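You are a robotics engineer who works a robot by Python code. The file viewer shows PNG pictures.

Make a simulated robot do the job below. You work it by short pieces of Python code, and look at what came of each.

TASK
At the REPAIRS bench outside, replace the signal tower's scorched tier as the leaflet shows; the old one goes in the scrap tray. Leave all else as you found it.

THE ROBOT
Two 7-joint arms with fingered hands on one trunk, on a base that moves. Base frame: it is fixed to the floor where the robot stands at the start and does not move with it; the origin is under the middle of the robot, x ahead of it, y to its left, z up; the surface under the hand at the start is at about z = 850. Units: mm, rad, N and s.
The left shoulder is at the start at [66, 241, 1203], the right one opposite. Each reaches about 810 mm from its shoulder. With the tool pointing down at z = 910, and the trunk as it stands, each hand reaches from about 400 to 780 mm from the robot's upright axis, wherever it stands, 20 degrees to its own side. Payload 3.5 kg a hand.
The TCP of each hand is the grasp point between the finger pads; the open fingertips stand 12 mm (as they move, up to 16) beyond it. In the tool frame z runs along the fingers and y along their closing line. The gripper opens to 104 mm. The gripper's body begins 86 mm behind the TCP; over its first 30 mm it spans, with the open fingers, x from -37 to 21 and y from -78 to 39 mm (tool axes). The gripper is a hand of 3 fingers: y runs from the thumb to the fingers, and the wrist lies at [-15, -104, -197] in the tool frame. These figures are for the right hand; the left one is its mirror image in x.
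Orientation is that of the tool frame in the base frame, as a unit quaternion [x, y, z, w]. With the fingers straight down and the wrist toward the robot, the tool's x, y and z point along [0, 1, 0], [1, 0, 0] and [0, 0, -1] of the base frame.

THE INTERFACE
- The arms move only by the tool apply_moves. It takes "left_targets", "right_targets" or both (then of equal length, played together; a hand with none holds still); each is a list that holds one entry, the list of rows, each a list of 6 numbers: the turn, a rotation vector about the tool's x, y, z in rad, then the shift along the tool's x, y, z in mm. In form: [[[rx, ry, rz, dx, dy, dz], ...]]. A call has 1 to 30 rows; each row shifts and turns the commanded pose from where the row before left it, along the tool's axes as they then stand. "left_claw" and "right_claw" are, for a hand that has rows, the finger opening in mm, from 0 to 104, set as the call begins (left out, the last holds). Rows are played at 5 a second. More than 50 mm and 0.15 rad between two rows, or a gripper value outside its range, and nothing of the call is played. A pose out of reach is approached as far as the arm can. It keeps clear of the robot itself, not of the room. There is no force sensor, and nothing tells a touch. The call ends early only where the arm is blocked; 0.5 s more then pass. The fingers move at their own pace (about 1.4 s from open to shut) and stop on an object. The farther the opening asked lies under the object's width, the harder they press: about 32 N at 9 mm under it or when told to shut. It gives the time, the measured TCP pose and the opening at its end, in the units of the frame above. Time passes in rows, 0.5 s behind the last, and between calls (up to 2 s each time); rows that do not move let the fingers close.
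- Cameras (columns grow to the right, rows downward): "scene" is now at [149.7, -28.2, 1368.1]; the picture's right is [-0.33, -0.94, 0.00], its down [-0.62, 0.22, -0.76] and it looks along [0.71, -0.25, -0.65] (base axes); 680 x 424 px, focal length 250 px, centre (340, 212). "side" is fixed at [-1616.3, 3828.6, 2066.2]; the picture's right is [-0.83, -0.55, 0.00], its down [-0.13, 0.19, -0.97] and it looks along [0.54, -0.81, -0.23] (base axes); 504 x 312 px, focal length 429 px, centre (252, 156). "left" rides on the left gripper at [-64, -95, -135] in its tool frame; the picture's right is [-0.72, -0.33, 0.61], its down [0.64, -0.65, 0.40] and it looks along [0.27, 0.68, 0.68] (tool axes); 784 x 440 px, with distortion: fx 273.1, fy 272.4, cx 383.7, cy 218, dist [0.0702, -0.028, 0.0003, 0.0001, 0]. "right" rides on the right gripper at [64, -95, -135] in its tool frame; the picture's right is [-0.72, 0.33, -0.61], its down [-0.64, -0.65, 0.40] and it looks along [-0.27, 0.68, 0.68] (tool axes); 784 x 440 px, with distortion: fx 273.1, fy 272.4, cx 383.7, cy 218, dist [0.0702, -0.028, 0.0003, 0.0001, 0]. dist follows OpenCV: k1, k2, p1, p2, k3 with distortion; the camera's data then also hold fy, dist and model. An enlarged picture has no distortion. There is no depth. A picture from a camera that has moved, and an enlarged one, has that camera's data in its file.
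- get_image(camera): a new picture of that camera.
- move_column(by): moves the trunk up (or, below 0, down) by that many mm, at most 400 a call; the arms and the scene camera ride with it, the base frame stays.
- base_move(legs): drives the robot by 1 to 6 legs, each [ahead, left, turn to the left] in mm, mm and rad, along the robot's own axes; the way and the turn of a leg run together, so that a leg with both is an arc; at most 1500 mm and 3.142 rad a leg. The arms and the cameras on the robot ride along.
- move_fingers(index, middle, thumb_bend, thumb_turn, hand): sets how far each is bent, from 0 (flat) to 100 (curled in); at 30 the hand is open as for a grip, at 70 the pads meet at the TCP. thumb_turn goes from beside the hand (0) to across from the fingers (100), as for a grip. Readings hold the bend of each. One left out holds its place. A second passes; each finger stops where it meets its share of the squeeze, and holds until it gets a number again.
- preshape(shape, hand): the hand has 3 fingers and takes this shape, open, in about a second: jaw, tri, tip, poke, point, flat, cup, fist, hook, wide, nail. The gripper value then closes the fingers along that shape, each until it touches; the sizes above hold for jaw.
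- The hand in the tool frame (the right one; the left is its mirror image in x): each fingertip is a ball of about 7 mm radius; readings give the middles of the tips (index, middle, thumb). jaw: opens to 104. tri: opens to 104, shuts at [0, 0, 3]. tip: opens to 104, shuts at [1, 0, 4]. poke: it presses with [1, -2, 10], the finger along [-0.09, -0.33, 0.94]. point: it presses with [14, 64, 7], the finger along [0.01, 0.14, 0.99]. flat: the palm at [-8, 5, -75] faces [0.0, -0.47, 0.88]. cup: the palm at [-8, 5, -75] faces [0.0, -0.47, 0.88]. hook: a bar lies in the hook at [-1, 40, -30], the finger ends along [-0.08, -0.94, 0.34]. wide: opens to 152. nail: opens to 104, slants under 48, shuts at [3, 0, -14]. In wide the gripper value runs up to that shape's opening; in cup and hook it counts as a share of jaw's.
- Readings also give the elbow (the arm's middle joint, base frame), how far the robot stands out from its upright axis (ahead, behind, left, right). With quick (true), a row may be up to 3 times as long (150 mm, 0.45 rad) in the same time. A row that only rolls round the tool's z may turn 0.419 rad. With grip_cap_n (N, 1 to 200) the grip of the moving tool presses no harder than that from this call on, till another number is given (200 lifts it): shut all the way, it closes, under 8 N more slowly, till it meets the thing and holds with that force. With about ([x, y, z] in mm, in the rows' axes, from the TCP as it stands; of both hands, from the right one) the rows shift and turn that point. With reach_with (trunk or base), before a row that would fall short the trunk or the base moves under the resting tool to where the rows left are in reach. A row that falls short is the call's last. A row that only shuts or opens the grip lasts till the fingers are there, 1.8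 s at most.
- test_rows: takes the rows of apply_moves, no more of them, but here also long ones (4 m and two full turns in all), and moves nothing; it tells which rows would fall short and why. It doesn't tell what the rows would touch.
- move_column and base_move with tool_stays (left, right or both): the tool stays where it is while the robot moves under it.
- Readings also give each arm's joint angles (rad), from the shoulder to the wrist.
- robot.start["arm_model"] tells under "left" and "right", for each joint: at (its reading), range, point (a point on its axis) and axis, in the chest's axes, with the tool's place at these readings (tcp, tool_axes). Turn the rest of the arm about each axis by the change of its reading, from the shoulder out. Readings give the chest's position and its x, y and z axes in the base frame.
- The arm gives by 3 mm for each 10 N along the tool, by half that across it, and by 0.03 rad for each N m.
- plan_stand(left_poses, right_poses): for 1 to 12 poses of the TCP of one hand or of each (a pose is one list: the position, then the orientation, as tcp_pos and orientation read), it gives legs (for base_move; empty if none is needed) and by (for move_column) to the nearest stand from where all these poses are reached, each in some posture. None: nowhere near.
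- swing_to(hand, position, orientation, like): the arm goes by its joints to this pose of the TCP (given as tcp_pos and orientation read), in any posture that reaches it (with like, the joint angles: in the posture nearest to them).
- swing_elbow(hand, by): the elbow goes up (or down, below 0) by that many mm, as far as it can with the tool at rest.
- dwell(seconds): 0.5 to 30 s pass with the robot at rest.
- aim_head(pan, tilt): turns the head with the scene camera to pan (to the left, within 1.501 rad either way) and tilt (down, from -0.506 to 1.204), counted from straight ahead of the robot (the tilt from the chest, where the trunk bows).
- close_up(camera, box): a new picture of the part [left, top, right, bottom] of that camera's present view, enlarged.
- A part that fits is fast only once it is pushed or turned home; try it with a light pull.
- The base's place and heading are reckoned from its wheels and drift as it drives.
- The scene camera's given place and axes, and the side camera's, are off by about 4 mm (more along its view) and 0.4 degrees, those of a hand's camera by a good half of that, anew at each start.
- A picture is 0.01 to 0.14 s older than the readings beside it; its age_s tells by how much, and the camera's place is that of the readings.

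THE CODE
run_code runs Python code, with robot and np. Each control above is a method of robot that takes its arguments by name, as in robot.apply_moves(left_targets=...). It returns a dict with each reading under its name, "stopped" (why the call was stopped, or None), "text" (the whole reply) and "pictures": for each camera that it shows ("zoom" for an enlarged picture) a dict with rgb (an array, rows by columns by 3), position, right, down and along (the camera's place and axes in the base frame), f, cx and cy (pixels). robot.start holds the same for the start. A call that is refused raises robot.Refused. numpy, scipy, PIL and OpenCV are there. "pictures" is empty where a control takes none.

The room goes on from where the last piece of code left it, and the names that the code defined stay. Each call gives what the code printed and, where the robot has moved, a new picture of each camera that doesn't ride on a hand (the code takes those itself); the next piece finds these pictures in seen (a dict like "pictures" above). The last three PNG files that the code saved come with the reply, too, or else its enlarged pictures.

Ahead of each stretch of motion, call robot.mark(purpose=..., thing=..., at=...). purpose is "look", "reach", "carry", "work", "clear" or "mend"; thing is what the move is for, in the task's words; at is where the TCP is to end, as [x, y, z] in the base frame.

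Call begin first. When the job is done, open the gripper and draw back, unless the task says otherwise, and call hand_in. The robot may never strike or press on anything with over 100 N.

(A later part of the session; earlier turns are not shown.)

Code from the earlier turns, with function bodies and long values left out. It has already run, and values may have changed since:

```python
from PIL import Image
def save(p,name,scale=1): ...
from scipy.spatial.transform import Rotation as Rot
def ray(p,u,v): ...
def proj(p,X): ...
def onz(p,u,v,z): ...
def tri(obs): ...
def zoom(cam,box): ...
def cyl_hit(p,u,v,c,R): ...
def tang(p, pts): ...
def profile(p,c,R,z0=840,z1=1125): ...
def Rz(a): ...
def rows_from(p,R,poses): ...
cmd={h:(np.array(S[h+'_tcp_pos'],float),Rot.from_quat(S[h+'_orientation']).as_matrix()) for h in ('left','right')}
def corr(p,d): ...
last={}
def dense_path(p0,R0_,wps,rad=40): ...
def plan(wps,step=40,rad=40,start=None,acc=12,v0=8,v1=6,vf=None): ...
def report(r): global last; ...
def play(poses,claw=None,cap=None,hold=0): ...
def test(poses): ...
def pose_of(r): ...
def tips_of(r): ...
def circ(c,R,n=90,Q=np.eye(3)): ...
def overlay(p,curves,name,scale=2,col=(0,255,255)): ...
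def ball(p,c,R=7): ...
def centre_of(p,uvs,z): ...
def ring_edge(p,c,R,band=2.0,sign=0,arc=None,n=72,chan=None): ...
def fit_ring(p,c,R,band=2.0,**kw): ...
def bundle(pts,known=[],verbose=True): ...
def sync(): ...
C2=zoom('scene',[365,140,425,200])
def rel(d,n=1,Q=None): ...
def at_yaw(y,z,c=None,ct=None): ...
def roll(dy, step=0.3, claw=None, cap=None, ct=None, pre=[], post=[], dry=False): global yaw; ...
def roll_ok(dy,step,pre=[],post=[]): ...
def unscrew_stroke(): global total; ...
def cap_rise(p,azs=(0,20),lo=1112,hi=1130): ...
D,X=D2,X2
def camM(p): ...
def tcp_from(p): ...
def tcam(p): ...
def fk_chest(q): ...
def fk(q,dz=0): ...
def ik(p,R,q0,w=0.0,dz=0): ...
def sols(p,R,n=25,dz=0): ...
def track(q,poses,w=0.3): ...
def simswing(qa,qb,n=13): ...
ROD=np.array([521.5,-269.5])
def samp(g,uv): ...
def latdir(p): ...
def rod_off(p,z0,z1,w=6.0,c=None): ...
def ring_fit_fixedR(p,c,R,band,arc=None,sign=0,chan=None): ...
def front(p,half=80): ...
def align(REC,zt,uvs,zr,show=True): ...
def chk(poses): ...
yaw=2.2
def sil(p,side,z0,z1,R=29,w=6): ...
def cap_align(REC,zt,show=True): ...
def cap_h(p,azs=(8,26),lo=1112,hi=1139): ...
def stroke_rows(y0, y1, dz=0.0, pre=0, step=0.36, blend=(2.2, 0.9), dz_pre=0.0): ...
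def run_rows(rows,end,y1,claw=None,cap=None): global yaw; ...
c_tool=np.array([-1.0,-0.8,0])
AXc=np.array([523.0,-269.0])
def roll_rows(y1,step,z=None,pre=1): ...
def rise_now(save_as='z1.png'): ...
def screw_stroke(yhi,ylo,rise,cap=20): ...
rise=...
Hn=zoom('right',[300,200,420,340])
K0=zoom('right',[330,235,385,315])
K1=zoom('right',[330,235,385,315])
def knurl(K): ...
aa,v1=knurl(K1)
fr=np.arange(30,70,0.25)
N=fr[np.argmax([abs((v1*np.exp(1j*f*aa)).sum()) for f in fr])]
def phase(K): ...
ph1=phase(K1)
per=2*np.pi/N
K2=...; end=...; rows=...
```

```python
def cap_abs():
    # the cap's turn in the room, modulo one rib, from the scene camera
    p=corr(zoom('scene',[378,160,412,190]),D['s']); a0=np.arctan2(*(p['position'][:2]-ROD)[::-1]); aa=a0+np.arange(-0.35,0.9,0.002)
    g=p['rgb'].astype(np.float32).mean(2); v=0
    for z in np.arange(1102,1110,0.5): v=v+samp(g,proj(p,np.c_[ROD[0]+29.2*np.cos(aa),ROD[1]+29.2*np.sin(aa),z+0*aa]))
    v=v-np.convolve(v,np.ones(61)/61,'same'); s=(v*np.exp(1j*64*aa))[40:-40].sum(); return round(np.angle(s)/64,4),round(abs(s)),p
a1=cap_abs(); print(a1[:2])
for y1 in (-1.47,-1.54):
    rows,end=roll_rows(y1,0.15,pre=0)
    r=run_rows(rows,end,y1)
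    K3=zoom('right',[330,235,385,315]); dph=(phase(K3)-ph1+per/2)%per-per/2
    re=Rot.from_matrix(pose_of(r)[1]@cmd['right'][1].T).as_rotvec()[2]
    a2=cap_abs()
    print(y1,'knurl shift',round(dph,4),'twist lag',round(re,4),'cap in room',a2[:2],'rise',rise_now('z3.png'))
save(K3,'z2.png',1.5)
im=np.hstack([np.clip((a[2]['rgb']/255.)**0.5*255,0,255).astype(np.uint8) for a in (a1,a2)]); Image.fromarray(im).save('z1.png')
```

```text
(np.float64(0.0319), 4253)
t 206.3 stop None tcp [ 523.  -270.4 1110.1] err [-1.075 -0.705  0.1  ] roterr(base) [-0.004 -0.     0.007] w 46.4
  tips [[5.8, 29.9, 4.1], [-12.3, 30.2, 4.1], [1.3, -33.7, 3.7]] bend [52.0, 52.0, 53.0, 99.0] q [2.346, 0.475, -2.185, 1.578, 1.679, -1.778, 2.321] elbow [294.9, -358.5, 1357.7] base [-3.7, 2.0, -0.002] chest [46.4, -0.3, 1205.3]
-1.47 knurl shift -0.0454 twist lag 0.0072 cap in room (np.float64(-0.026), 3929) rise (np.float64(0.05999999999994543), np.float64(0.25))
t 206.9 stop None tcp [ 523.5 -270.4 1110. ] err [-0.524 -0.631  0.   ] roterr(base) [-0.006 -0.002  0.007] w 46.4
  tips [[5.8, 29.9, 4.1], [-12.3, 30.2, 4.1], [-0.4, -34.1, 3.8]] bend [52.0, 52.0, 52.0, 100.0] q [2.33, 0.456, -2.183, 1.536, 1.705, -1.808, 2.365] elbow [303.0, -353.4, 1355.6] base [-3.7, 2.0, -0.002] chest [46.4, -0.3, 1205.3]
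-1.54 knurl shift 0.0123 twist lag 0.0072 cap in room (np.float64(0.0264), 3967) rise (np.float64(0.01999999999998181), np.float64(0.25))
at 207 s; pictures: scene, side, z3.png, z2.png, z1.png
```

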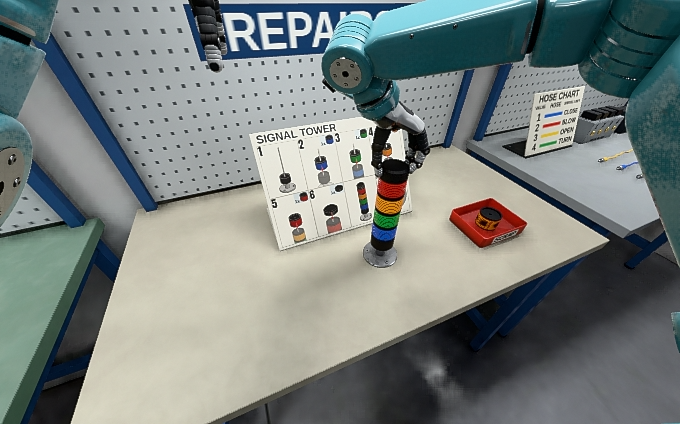

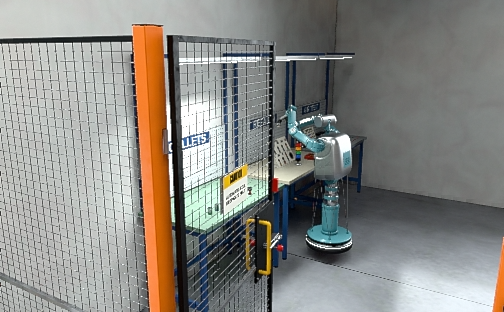

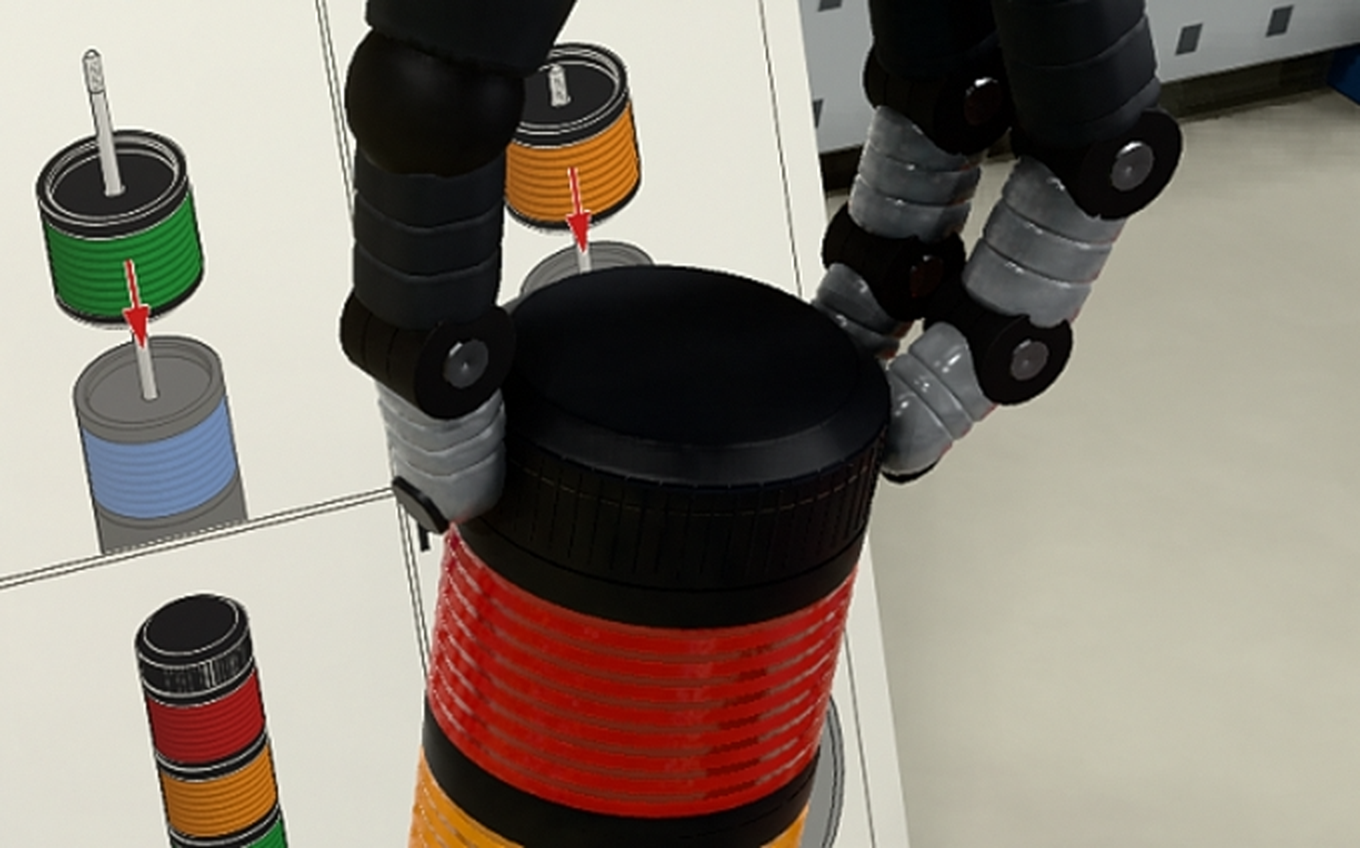

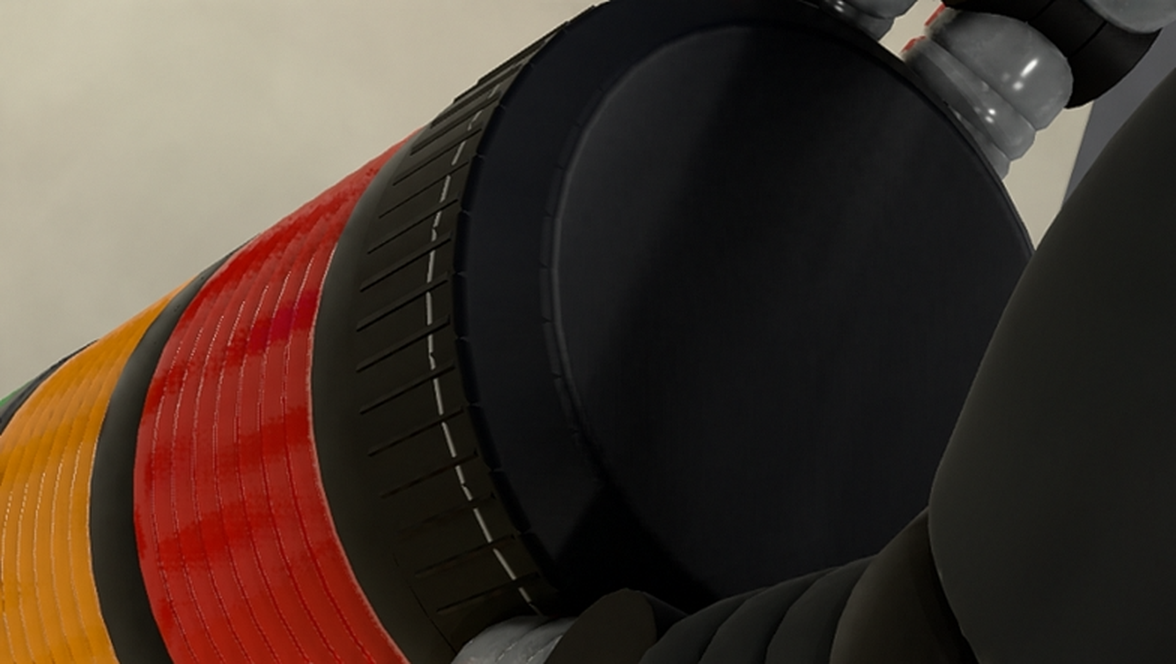

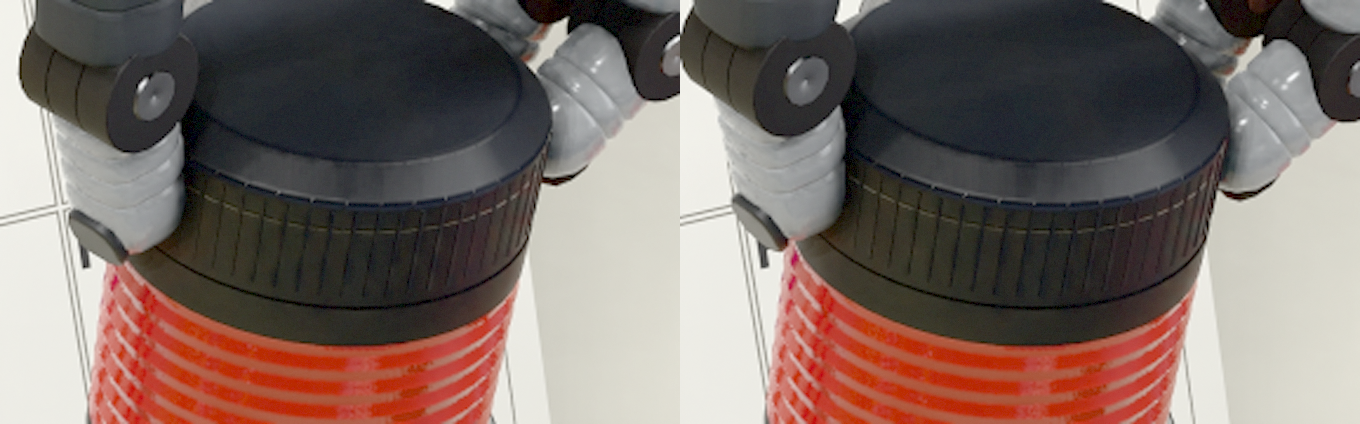

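```python
for y1 in (-1.89,-1.96):
    a1=cap_abs()
    rows,end=roll_rows(y1,0.12,pre=0)
    r=run_rows(rows,end,y1)
    K3=zoom('right',[330,235,385,315]); dph=(phase(K3)-ph1+per/2)%per-per/2
    re=Rot.from_matrix(pose_of(r)[1]@cmd['right'][1].T).as_rotvec()[2]
    a2=cap_abs()
    print(y1,'knurl shift',round(dph,4),'twist lag',round(re,4),'cap in room',a1[0],'->',a2[:2],'rise',rise_now('z3.png'))
save(K3,'z2.png',1.5)
im=np.hstack([np.clip((a[2]['rgb']/255.)**0.5*255,0,255).astype(np.uint8) for a in (a1,a2)]); Image.fromarray(im).save('z1.png')
```

```text
t 208.0 stop None tcp [ 524.1 -270.4 1109.2] err [ 0.402 -0.327 -0.8  ] roterr(base) [-0.004  0.003  0.004] w 46.5
  tips [[5.8, 29.9, 4.1], [-11.3, 29.2, 4.0], [-0.4, -34.1, 3.8]] bend [52.0, 52.0, 52.0, 100.0] q [2.264, 0.38, -2.182, 1.323, 1.841, -1.937, 2.573] elbow [319.1, -331.4, 1344.6] base [-3.7, 2.0, -0.002] chest [46.4, -0.3, 1205.3]
-1.89 knurl shift -0.001 twist lag 0.004 cap in room 0.027 -> (np.float64(-0.0051), 2733) rise (np.float64(-0.029999999999972715), np.float64(0.23000000000000043))
t 208.7 stop None tcp [ 523.6 -270.3 1109.1] err [-0.022 -0.18  -0.9  ] roterr(base) [-0.004  0.001  0.003] w 46.6
  tips [[5.8, 29.9, 4.1], [-11.3, 29.2, 4.0], [1.6, -34.0, 3.0]] bend [52.0, 52.0, 52.0, 100.0] q [2.255, 0.36, -2.204, 1.283, 1.881, -1.943, 2.615] elbow [322.1, -325.0, 1343.4] base [-3.7, 2.0, -0.002] chest [45.6, -0.8, 1207.2]
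-1.96 knurl shift 0.0268 twist lag 0.0027 cap in room -0.0046 -> (np.float64(0.0196), 1906) rise (np.float64(-0.049999999999954525), np.float64(0.21999999999999886))
at 209 s; pictures: scene, side, z3.png, z2.png, z1.png
```

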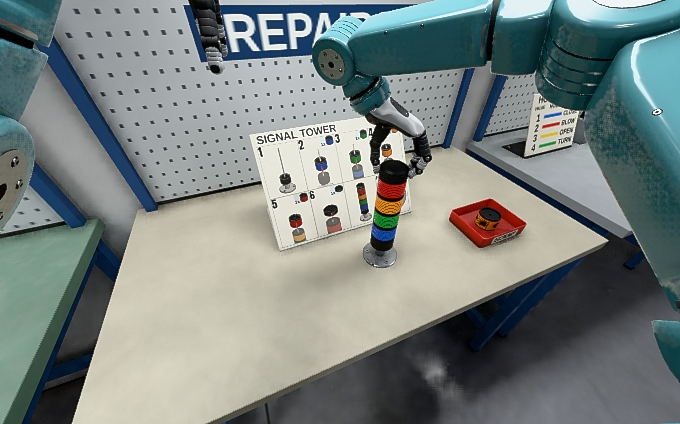

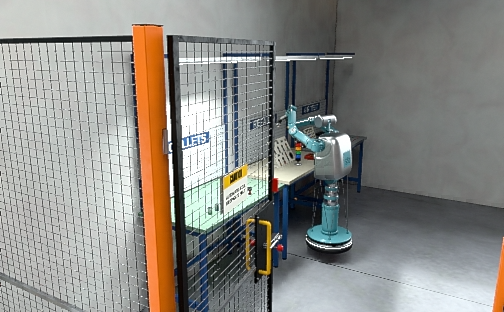

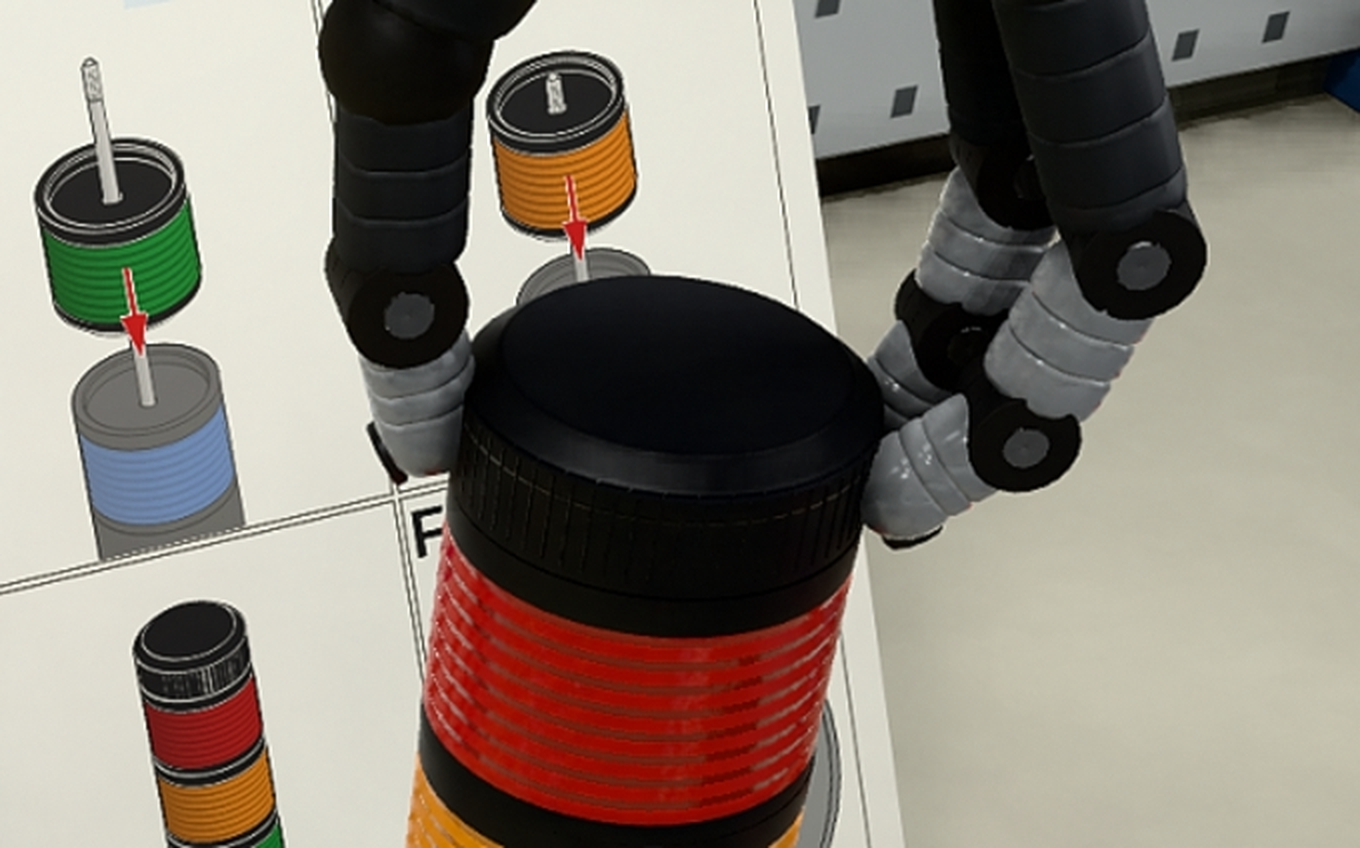

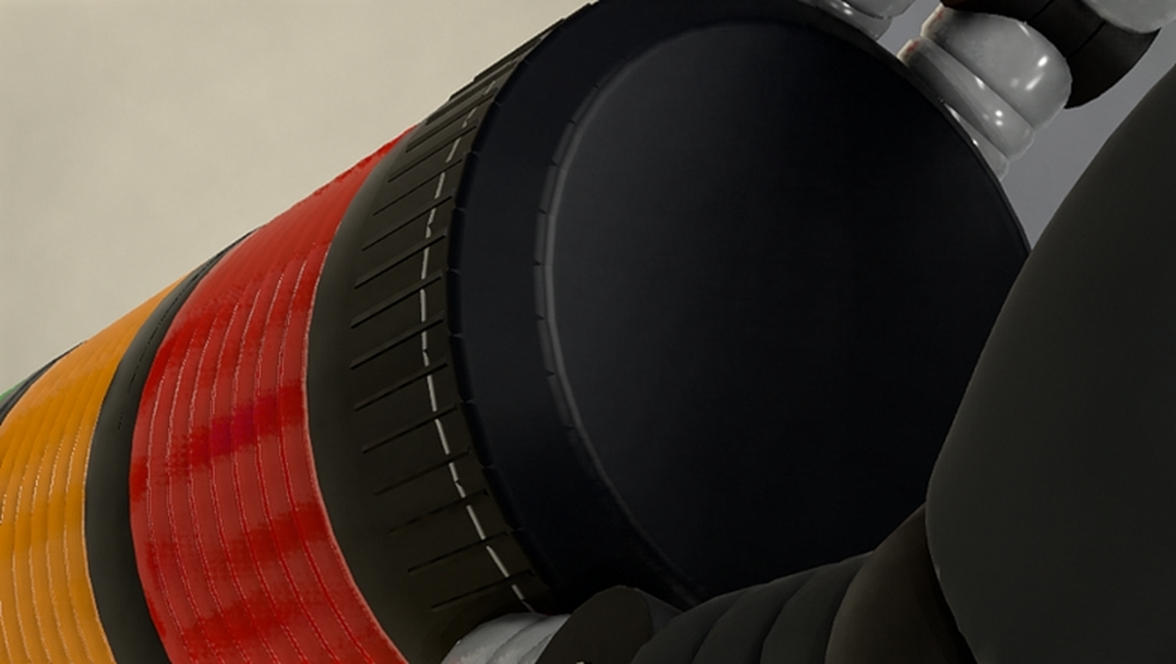

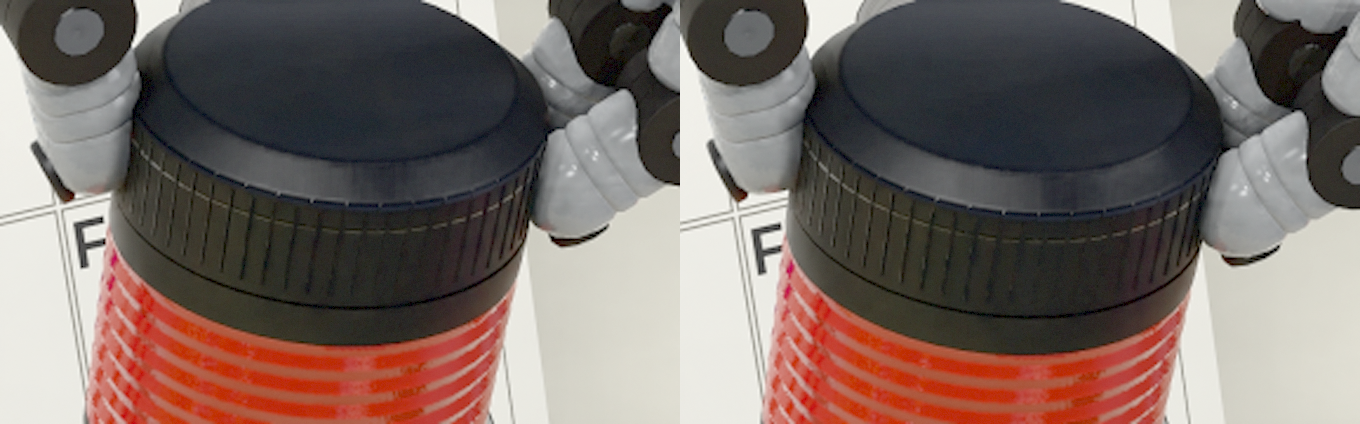

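```python
print(yaw, cmd['right'][0])
p=robot.get_image(camera='right')['pictures']['right']
save(p,'r_now.png',1)
p=robot.get_image(camera='scene')['pictures']['scene']
save(p,'s_now.png',2)
print({k:v for k,v in last.items() if k not in('pictures','text')})
```

```text
-1.96 [ 523.622 -270.12  1110.   ]
{'stopped': None, 'time_s': 208.7, 'left_tcp_pos': [561.8, -0.6, 1306.6], 'left_orientation': [0.707, 0.707, 0.0, 0.0], 'left_width': 103.9, 'left_shape': 'jaw', 'left_bend': [30.0, 30.0, 30.0, 97.0], 'left_fingertips': [[-6.2, 57.6, 2.6], [10.6, 59.1, 4.0], [-0.6, -59.2, 2.6]], 'left_joint angles': [1.944, -0.194, -0.602, 0.941, 0.534, -2.007, 0.67], 'left_elbow': [340.2, 168.0, 1301.6], 'right_tcp_pos': [523.6, -270.3, 1109.1], 'right_orientation': [0.981, -0.192, 0.0, 0.002], 'right_width': 46.6, 'right_shape': 'jaw', 'right_bend': [52.0, 52.0, 52.0, 100.0], 'right_fingertips': [[5.8, 29.9, 4.1], [-11.3, 29.2, 4.0], [1.6, -34.0, 3.0]], 'right_joint angles': [2.255, 0.36, -2.204, 1.283, 1.881, -1.943, 2.615], 'right_elbow': [322.1, -325.0, 1343.4], "right joints allow a turn about the tool's z of": [0.524, -4.363], 'trunk travel left (down, up)': [-300.0, 454.0], 'robot x, y, heading': [-3.7, 2.0, -0.002], 'stands out': [645.0, 240.0, 302.0, 403.0], 'chest position': [45.6, -0.8, 1207.2], 'chest axes': [[0.992, 0.0, -0.1262], [0.0, 1.0, 0.0003], [0.1262, -0.0003, 0.992]], 'head pan, tilt': [-0.337, 0.714]}
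at 209 s; pictures: r_now.png, s_now.png
```

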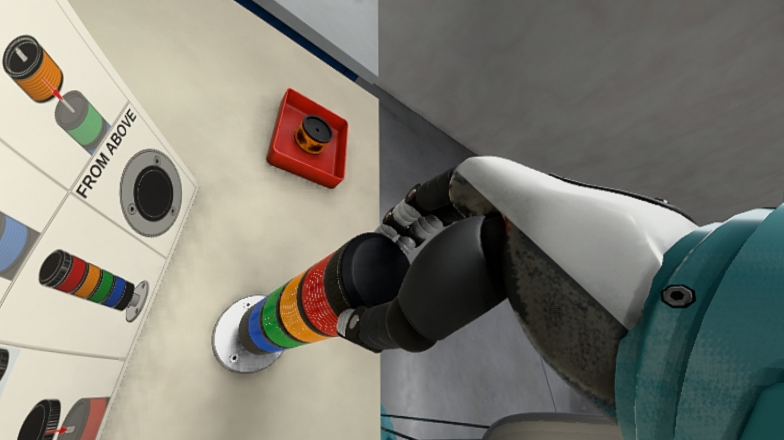

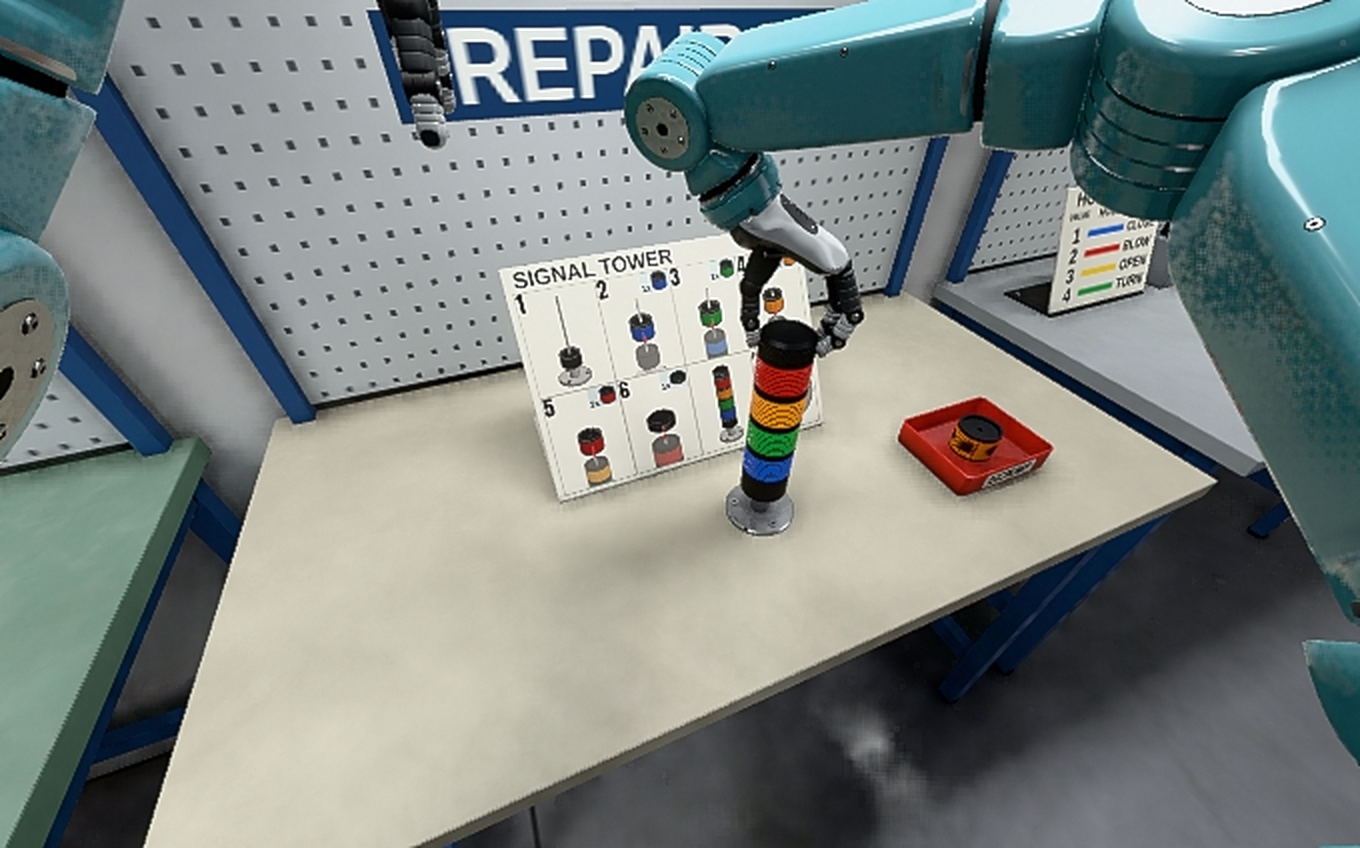

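```python
K0=zoom('right',[330,235,385,315]); save(K0,'k0.png',1)
Z0=zoom('right',[300,215,440,345]); save(Z0,'z0.png',1)
a,b,pp=cap_abs(); print(a,b, phase(K0)); print(rise_now('z1.png'))
print(K0['rgb'].shape,Z0['rgb'].shape)
```

```text
0.0193 1951 -0.010618071797545267
(np.float64(-0.049999999999954525), np.float64(0.21999999999999886))
(443, 784, 3) (443, 784, 3)
at 209 s; pictures: k0.png, z0.png, z1.png
```

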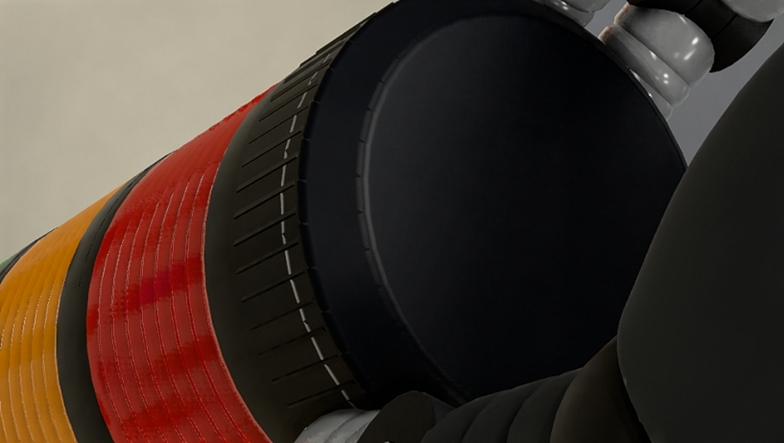

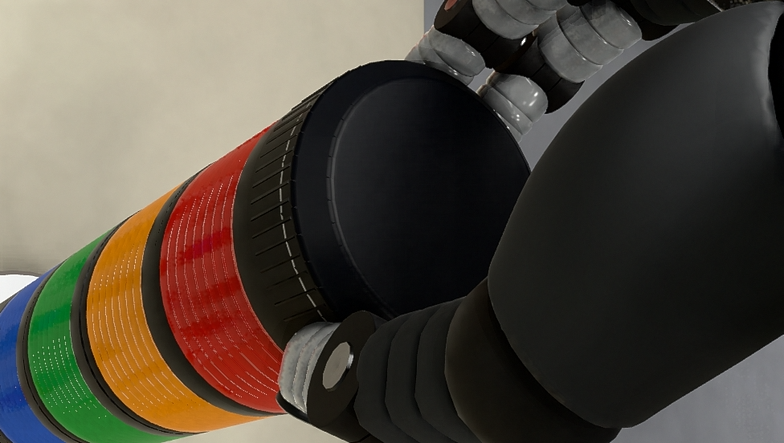

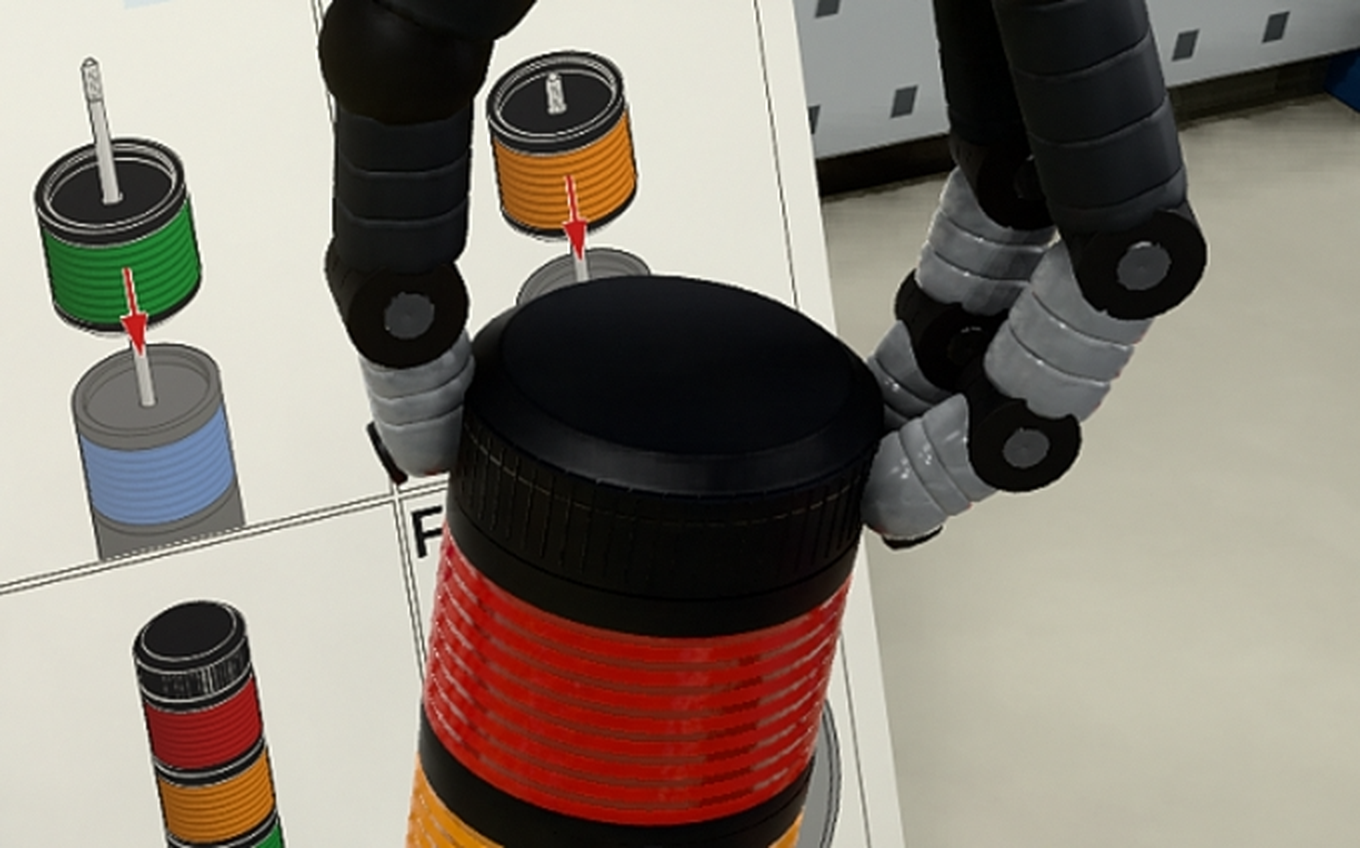

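```python
robot.mark(purpose='work',thing='cap (screw it down hand-tight)',at=[523.6,-270.1,1110])
y1=yaw-0.245
rows,end=roll_rows(y1,0.08,pre=0)
r=run_rows(rows,end,y1)
K1=zoom('right',[330,235,385,315]); save(K1,'k1.png',1)
Z1=zoom('right',[300,215,440,345]); save(Z1,'z0.png',1)
a,b,pp=cap_abs(); print(a,b, phase(K0),phase(K1)); print(rise_now('z1.png'))
```

```text
t 210.0 stop None tcp [ 523.8 -270.9 1110.1] err [ 0.468 -0.663  0.1  ] roterr(base) [-0.006  0.002  0.01 ] w 46.6
  tips [[5.8, 29.9, 4.1], [-11.3, 29.2, 4.0], [1.6, -34.0, 3.0]] bend [52.0, 52.0, 52.0, 100.0] q [2.208, 0.323, -2.203, 1.133, 1.974, -2.023, 2.763] elbow [327.9, -314.1, 1331.5] base [-3.7, 2.0, -0.002] chest [45.9, -1.0, 1207.1]
0.0338 354 -0.010618071797545267 -0.006709803101568141
(np.float64(-0.11999999999989086), np.float64(0.1999999999999993))
at 210 s; pictures: scene, side, k1.png, z0.png, z1.png
```

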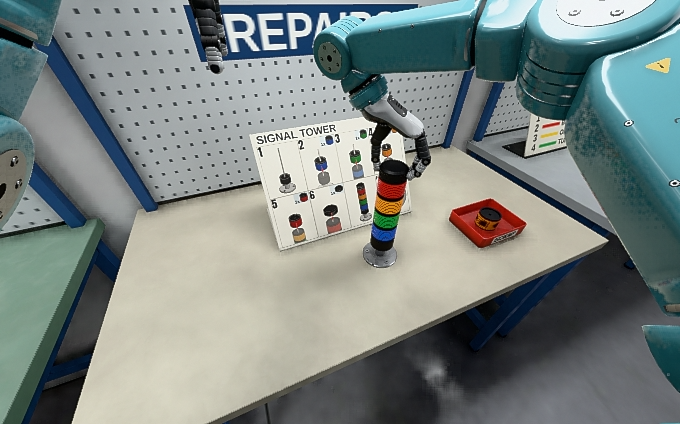

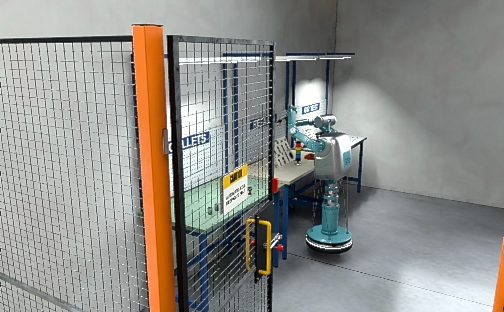

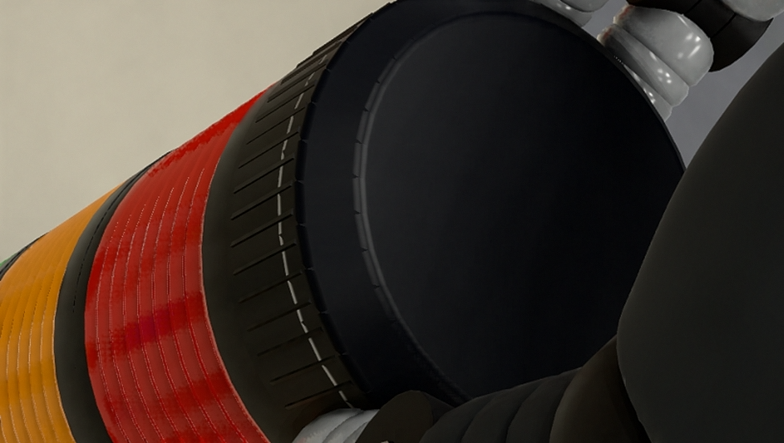

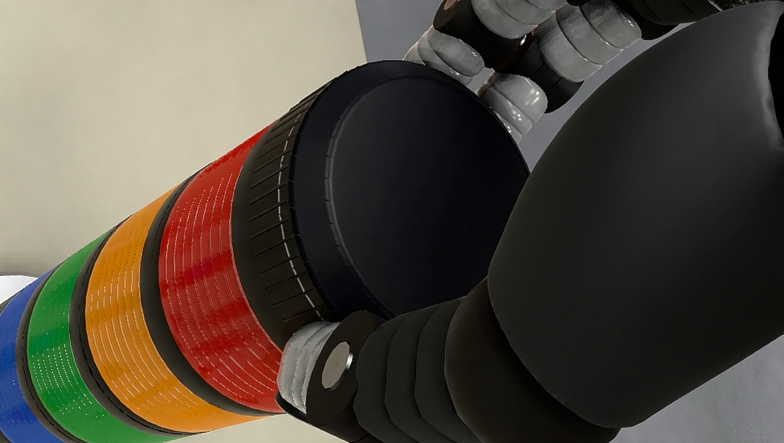

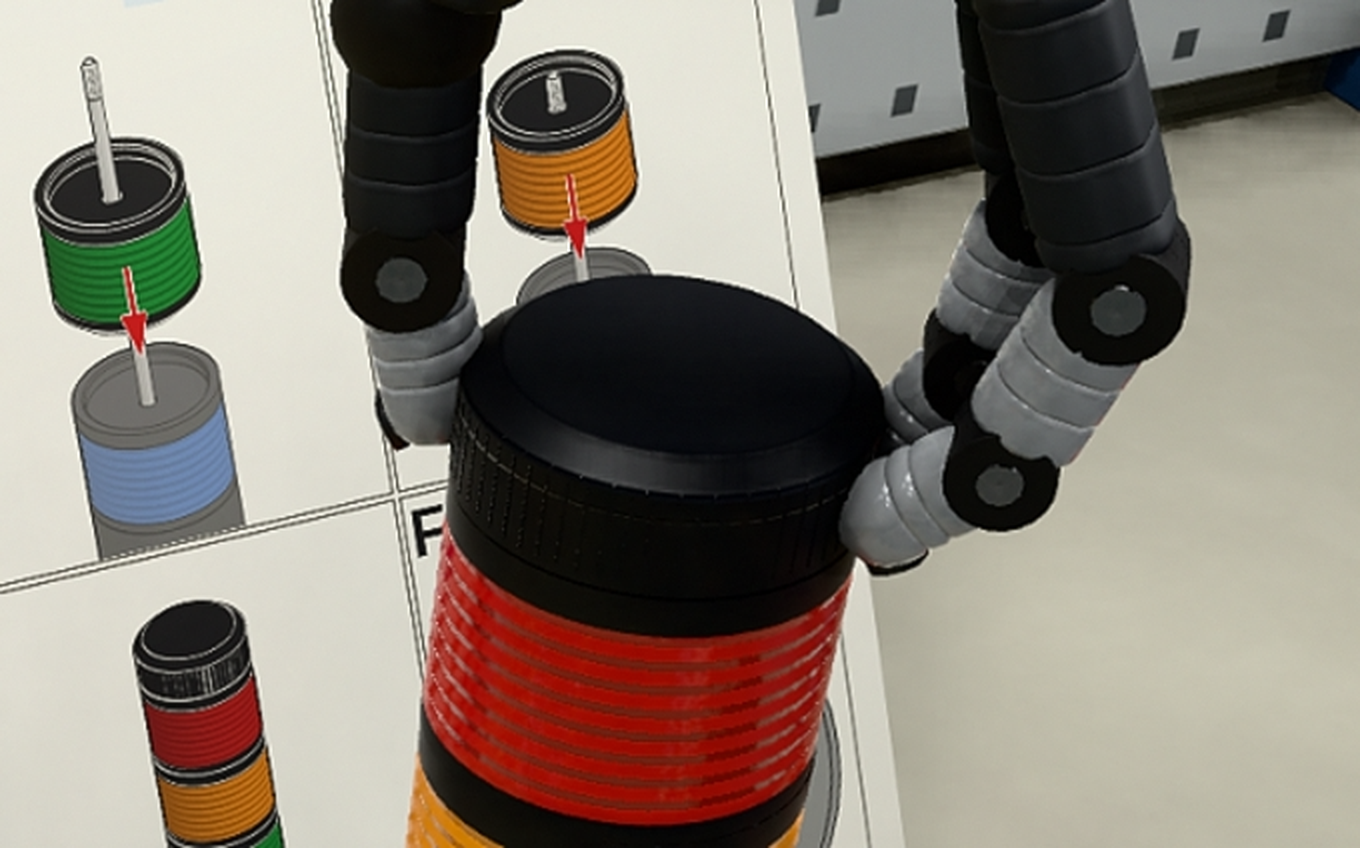

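```python
robot.mark(purpose='work',thing='cap (regrip and screw it down hand-tight)',at=[523.6,-270.1,1110])
y1=-0.3
rows,end=roll_rows(y1,0.36,z=1110,pre=1)
r=run_rows(rows,end,y1,claw=76)
r=play([],claw=0,cap=25,hold=1)
K0=zoom('right',[330,235,385,315]); save(K0,'k0.png',1); print('phase',phase(K0),cap_abs()[:2])
prev=phase(K0)
def lagz(r):
    Q=Rot.from_quat(r['right_orientation']).as_matrix()
    return Rot.from_matrix(Q@cmd['right'][1].T).as_rotvec()[2]
l0=lagz(r); tips0=np.array(r['right_fingertips'])
y1=yaw-0.344
rows,end=roll_rows(y1,0.12,pre=0)
r=run_rows(rows,end,y1)
K1=zoom('right',[330,235,385,315]); save(K1,'k1.png',1)
print('phase',phase(K1),cap_abs()[:2],'lag',l0,lagz(r),'tips',np.array(r['right_fingertips'])-tips0); print(rise_now('z1.png'))
```

```text
t 213.0 stop None tcp [ 523.4 -267.2 1109.8] err [-0.66   1.081 -0.2  ] roterr(base) [-0.005 -0.006  0.003] w 77.6
  tips [[5.9, 45.5, 4.0], [-10.2, 46.0, 4.4], [-0.9, -46.5, 3.0]] bend [41.0, 40.0, 40.0, 99.0] q [2.443, 0.88, -2.159, 1.979, 1.349, -1.248, 1.381] elbow [231.4, -455.1, 1336.2] base [-3.7, 2.0, -0.002] chest [46.3, 0.3, 1206.3]
t 214.9 stop None tcp [ 523.2 -267.4 1109.7] err [-0.86   0.881 -0.3  ] roterr(base) [-0.005 -0.006  0.001] w 45.9
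  tips [[6.3, 31.7, 4.4], [-10.9, 32.0, 4.0], [-0.6, -33.4, 3.0]] bend [52.0, 52.0, 52.0, 100.0] q [2.443, 0.878, -2.157, 1.977, 1.351, -1.25, 1.384] elbow [231.5, -453.6, 1333.8] base [-3.7, 2.0, -0.002] chest [46.2, 0.3, 1206.3]
phase 0.02264868051772615 (np.float64(-0.0335), 28553)
t 216.0 stop None tcp [ 524.3 -268.9 1109.3] err [ 0.06  -0.219 -0.7  ] roterr(base) [-0.004 -0.004  0.009] w 43.9
  tips [[6.7, 29.2, 4.6], [-10.9, 32.0, 4.0], [-2.2, -34.0, 2.4]] bend [52.0, 52.0, 55.0, 100.0] q [2.447, 0.749, -2.178, 1.923, 1.393, -1.415, 1.716] elbow [250.8, -428.5, 1348.9] base [-3.7, 2.0, -0.002] chest [46.1, 0.1, 1204.8]
phase 0.03566339874810645 (np.float64(0.0255), 16490) lag 0.0006124408063101912 0.009447345834096975 tips [[ 0.4 -2.5  0.2]
 [ 0.   0.   0. ]
 [-1.6 -0.6 -0.6]]
(np.float64(13.400000000000091), np.float64(13.799999999999997))
at 216 s; pictures: scene, side, k0.png, k1.png, z1.png
```

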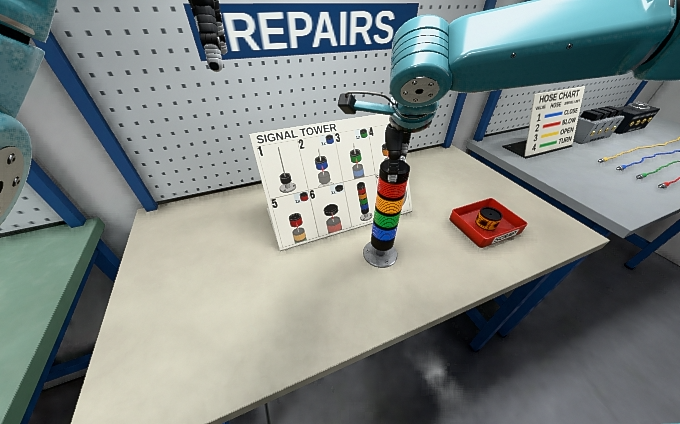

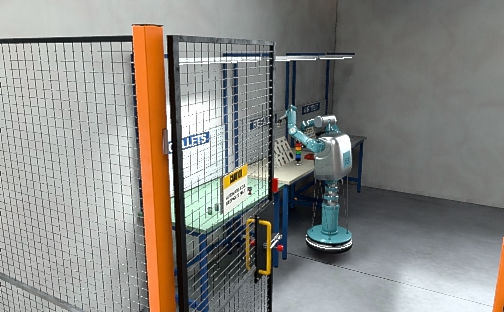

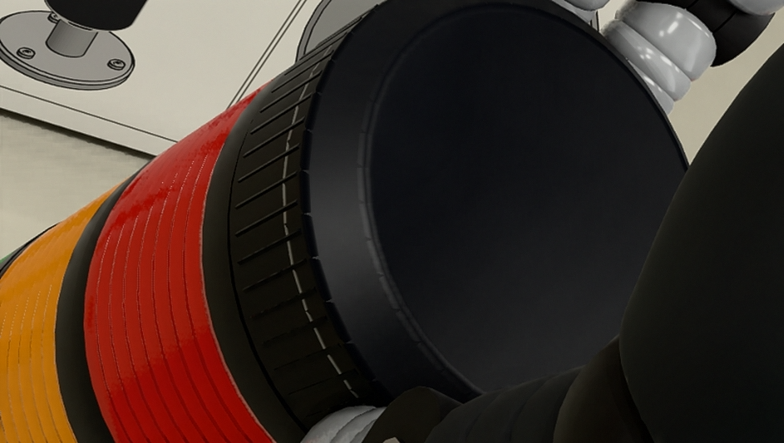

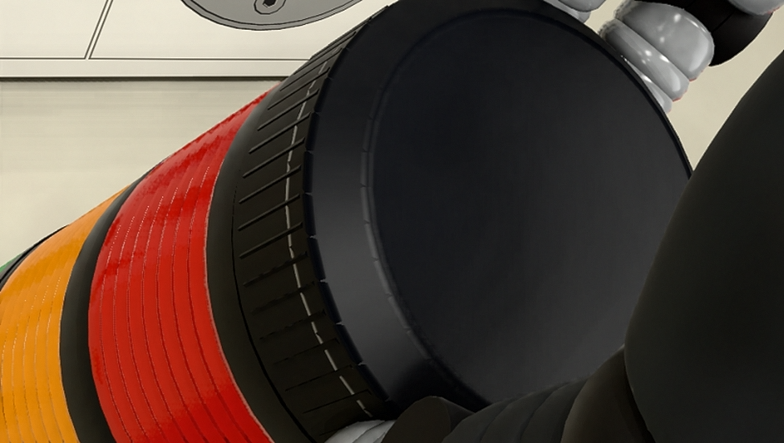

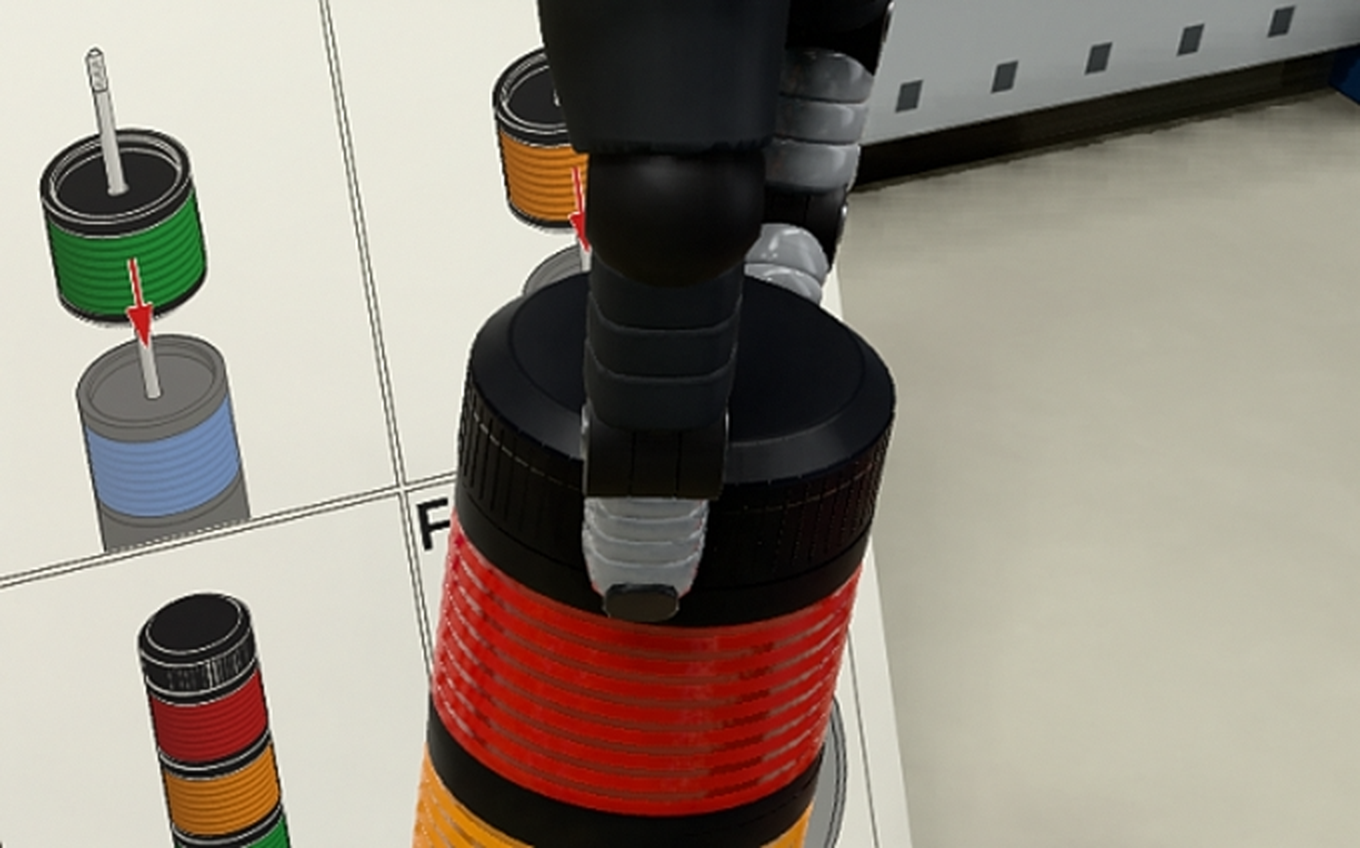

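```python
import cv2
def enh(p,g=5):
    a=p['rgb'].astype(np.float32).mean(2)
    a=cv2.GaussianBlur(a,(0,0),1.0)
    b=a-cv2.GaussianBlur(a,(0,0),18)
    return np.clip(128+g*b*4,0,255).astype(np.uint8)
Image.fromarray(np.vstack([enh(K0),enh(K1)])).resize((1176,1329)).save('e.png')
print(N)
```

```text
64.25
at 216 s; pictures: e.png
```

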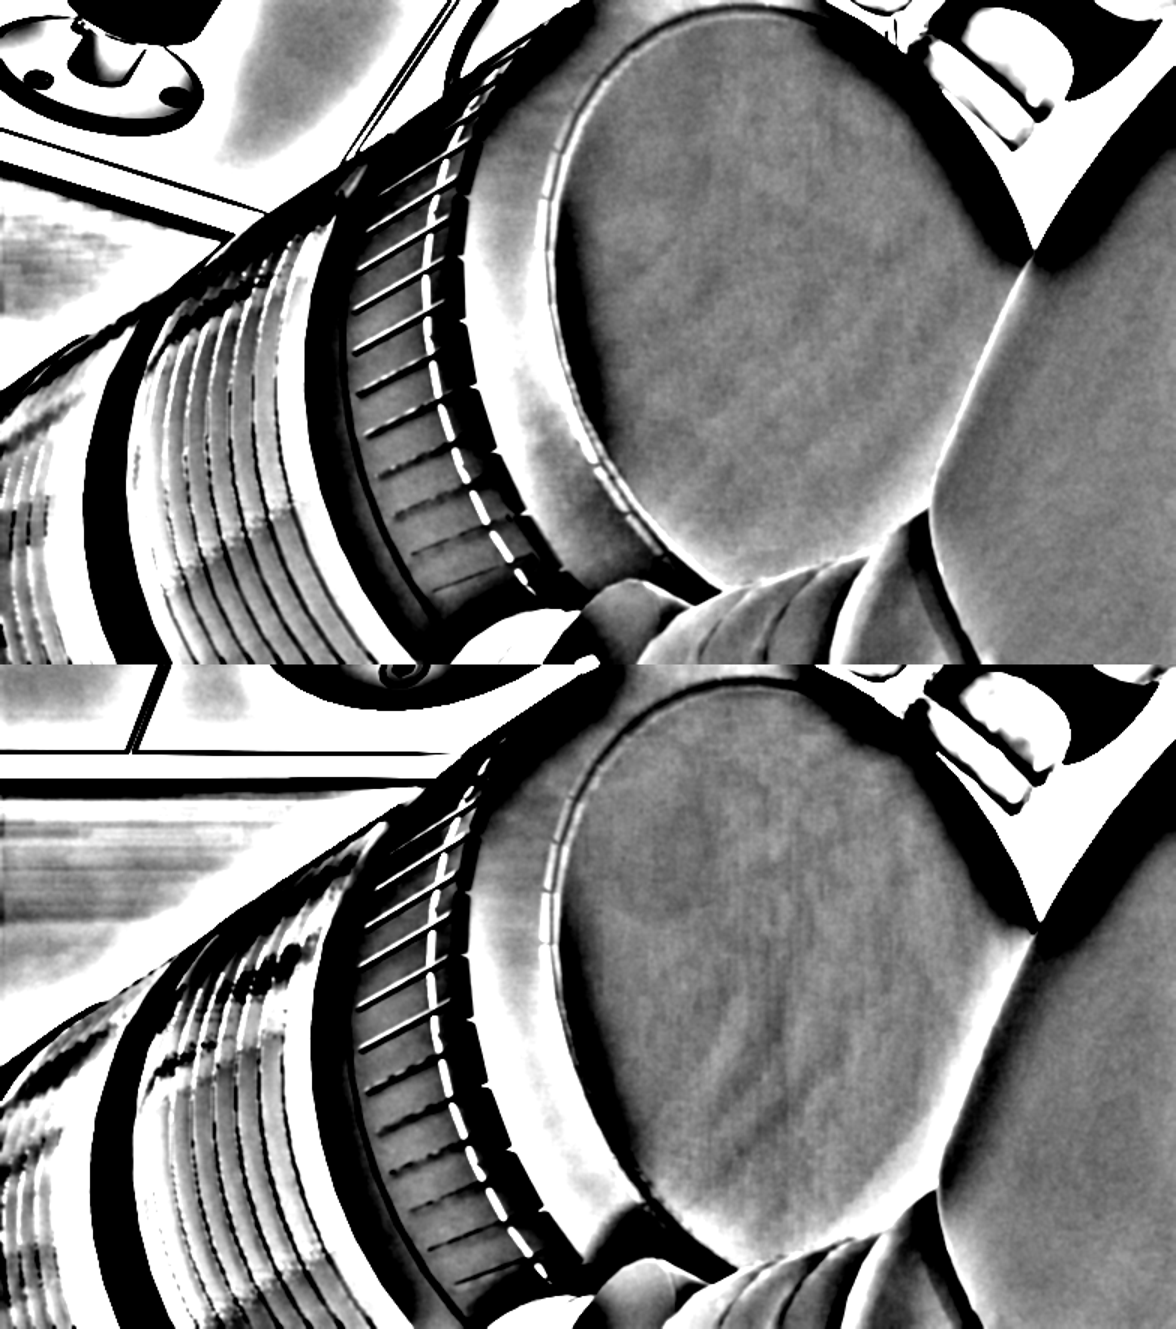

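```python
def unwrap(K,c=(-1.8,-2.6),zs=np.arange(-9,11,0.05),R=29.2):
    q=tcam(K); c=np.array(c); a0=np.arctan2(-98+2.6,65.4+1.8); aa=a0+np.arange(-0.6,0.9,0.0012)
    g=K['rgb'].astype(np.float32).mean(2)
    return np.array([samp(g,proj(q,np.c_[c[0]+R*np.cos(aa),c[1]+R*np.sin(aa),z+0*aa])) for z in zs])
def show_unwrap(Ks,name):
    out=[]
    for K in Ks:
        u=unwrap(K).astype(np.float32); u=u-cv2.GaussianBlur(u,(0,0),sigmaX=25,sigmaY=0.5)
        out.append(np.clip(128+14*u,0,255).astype(np.uint8))
    Image.fromarray(np.vstack(out)).save(name)
show_unwrap([K0,K1],'u.png')
```

```text
at 216 s; pictures: u.png
```

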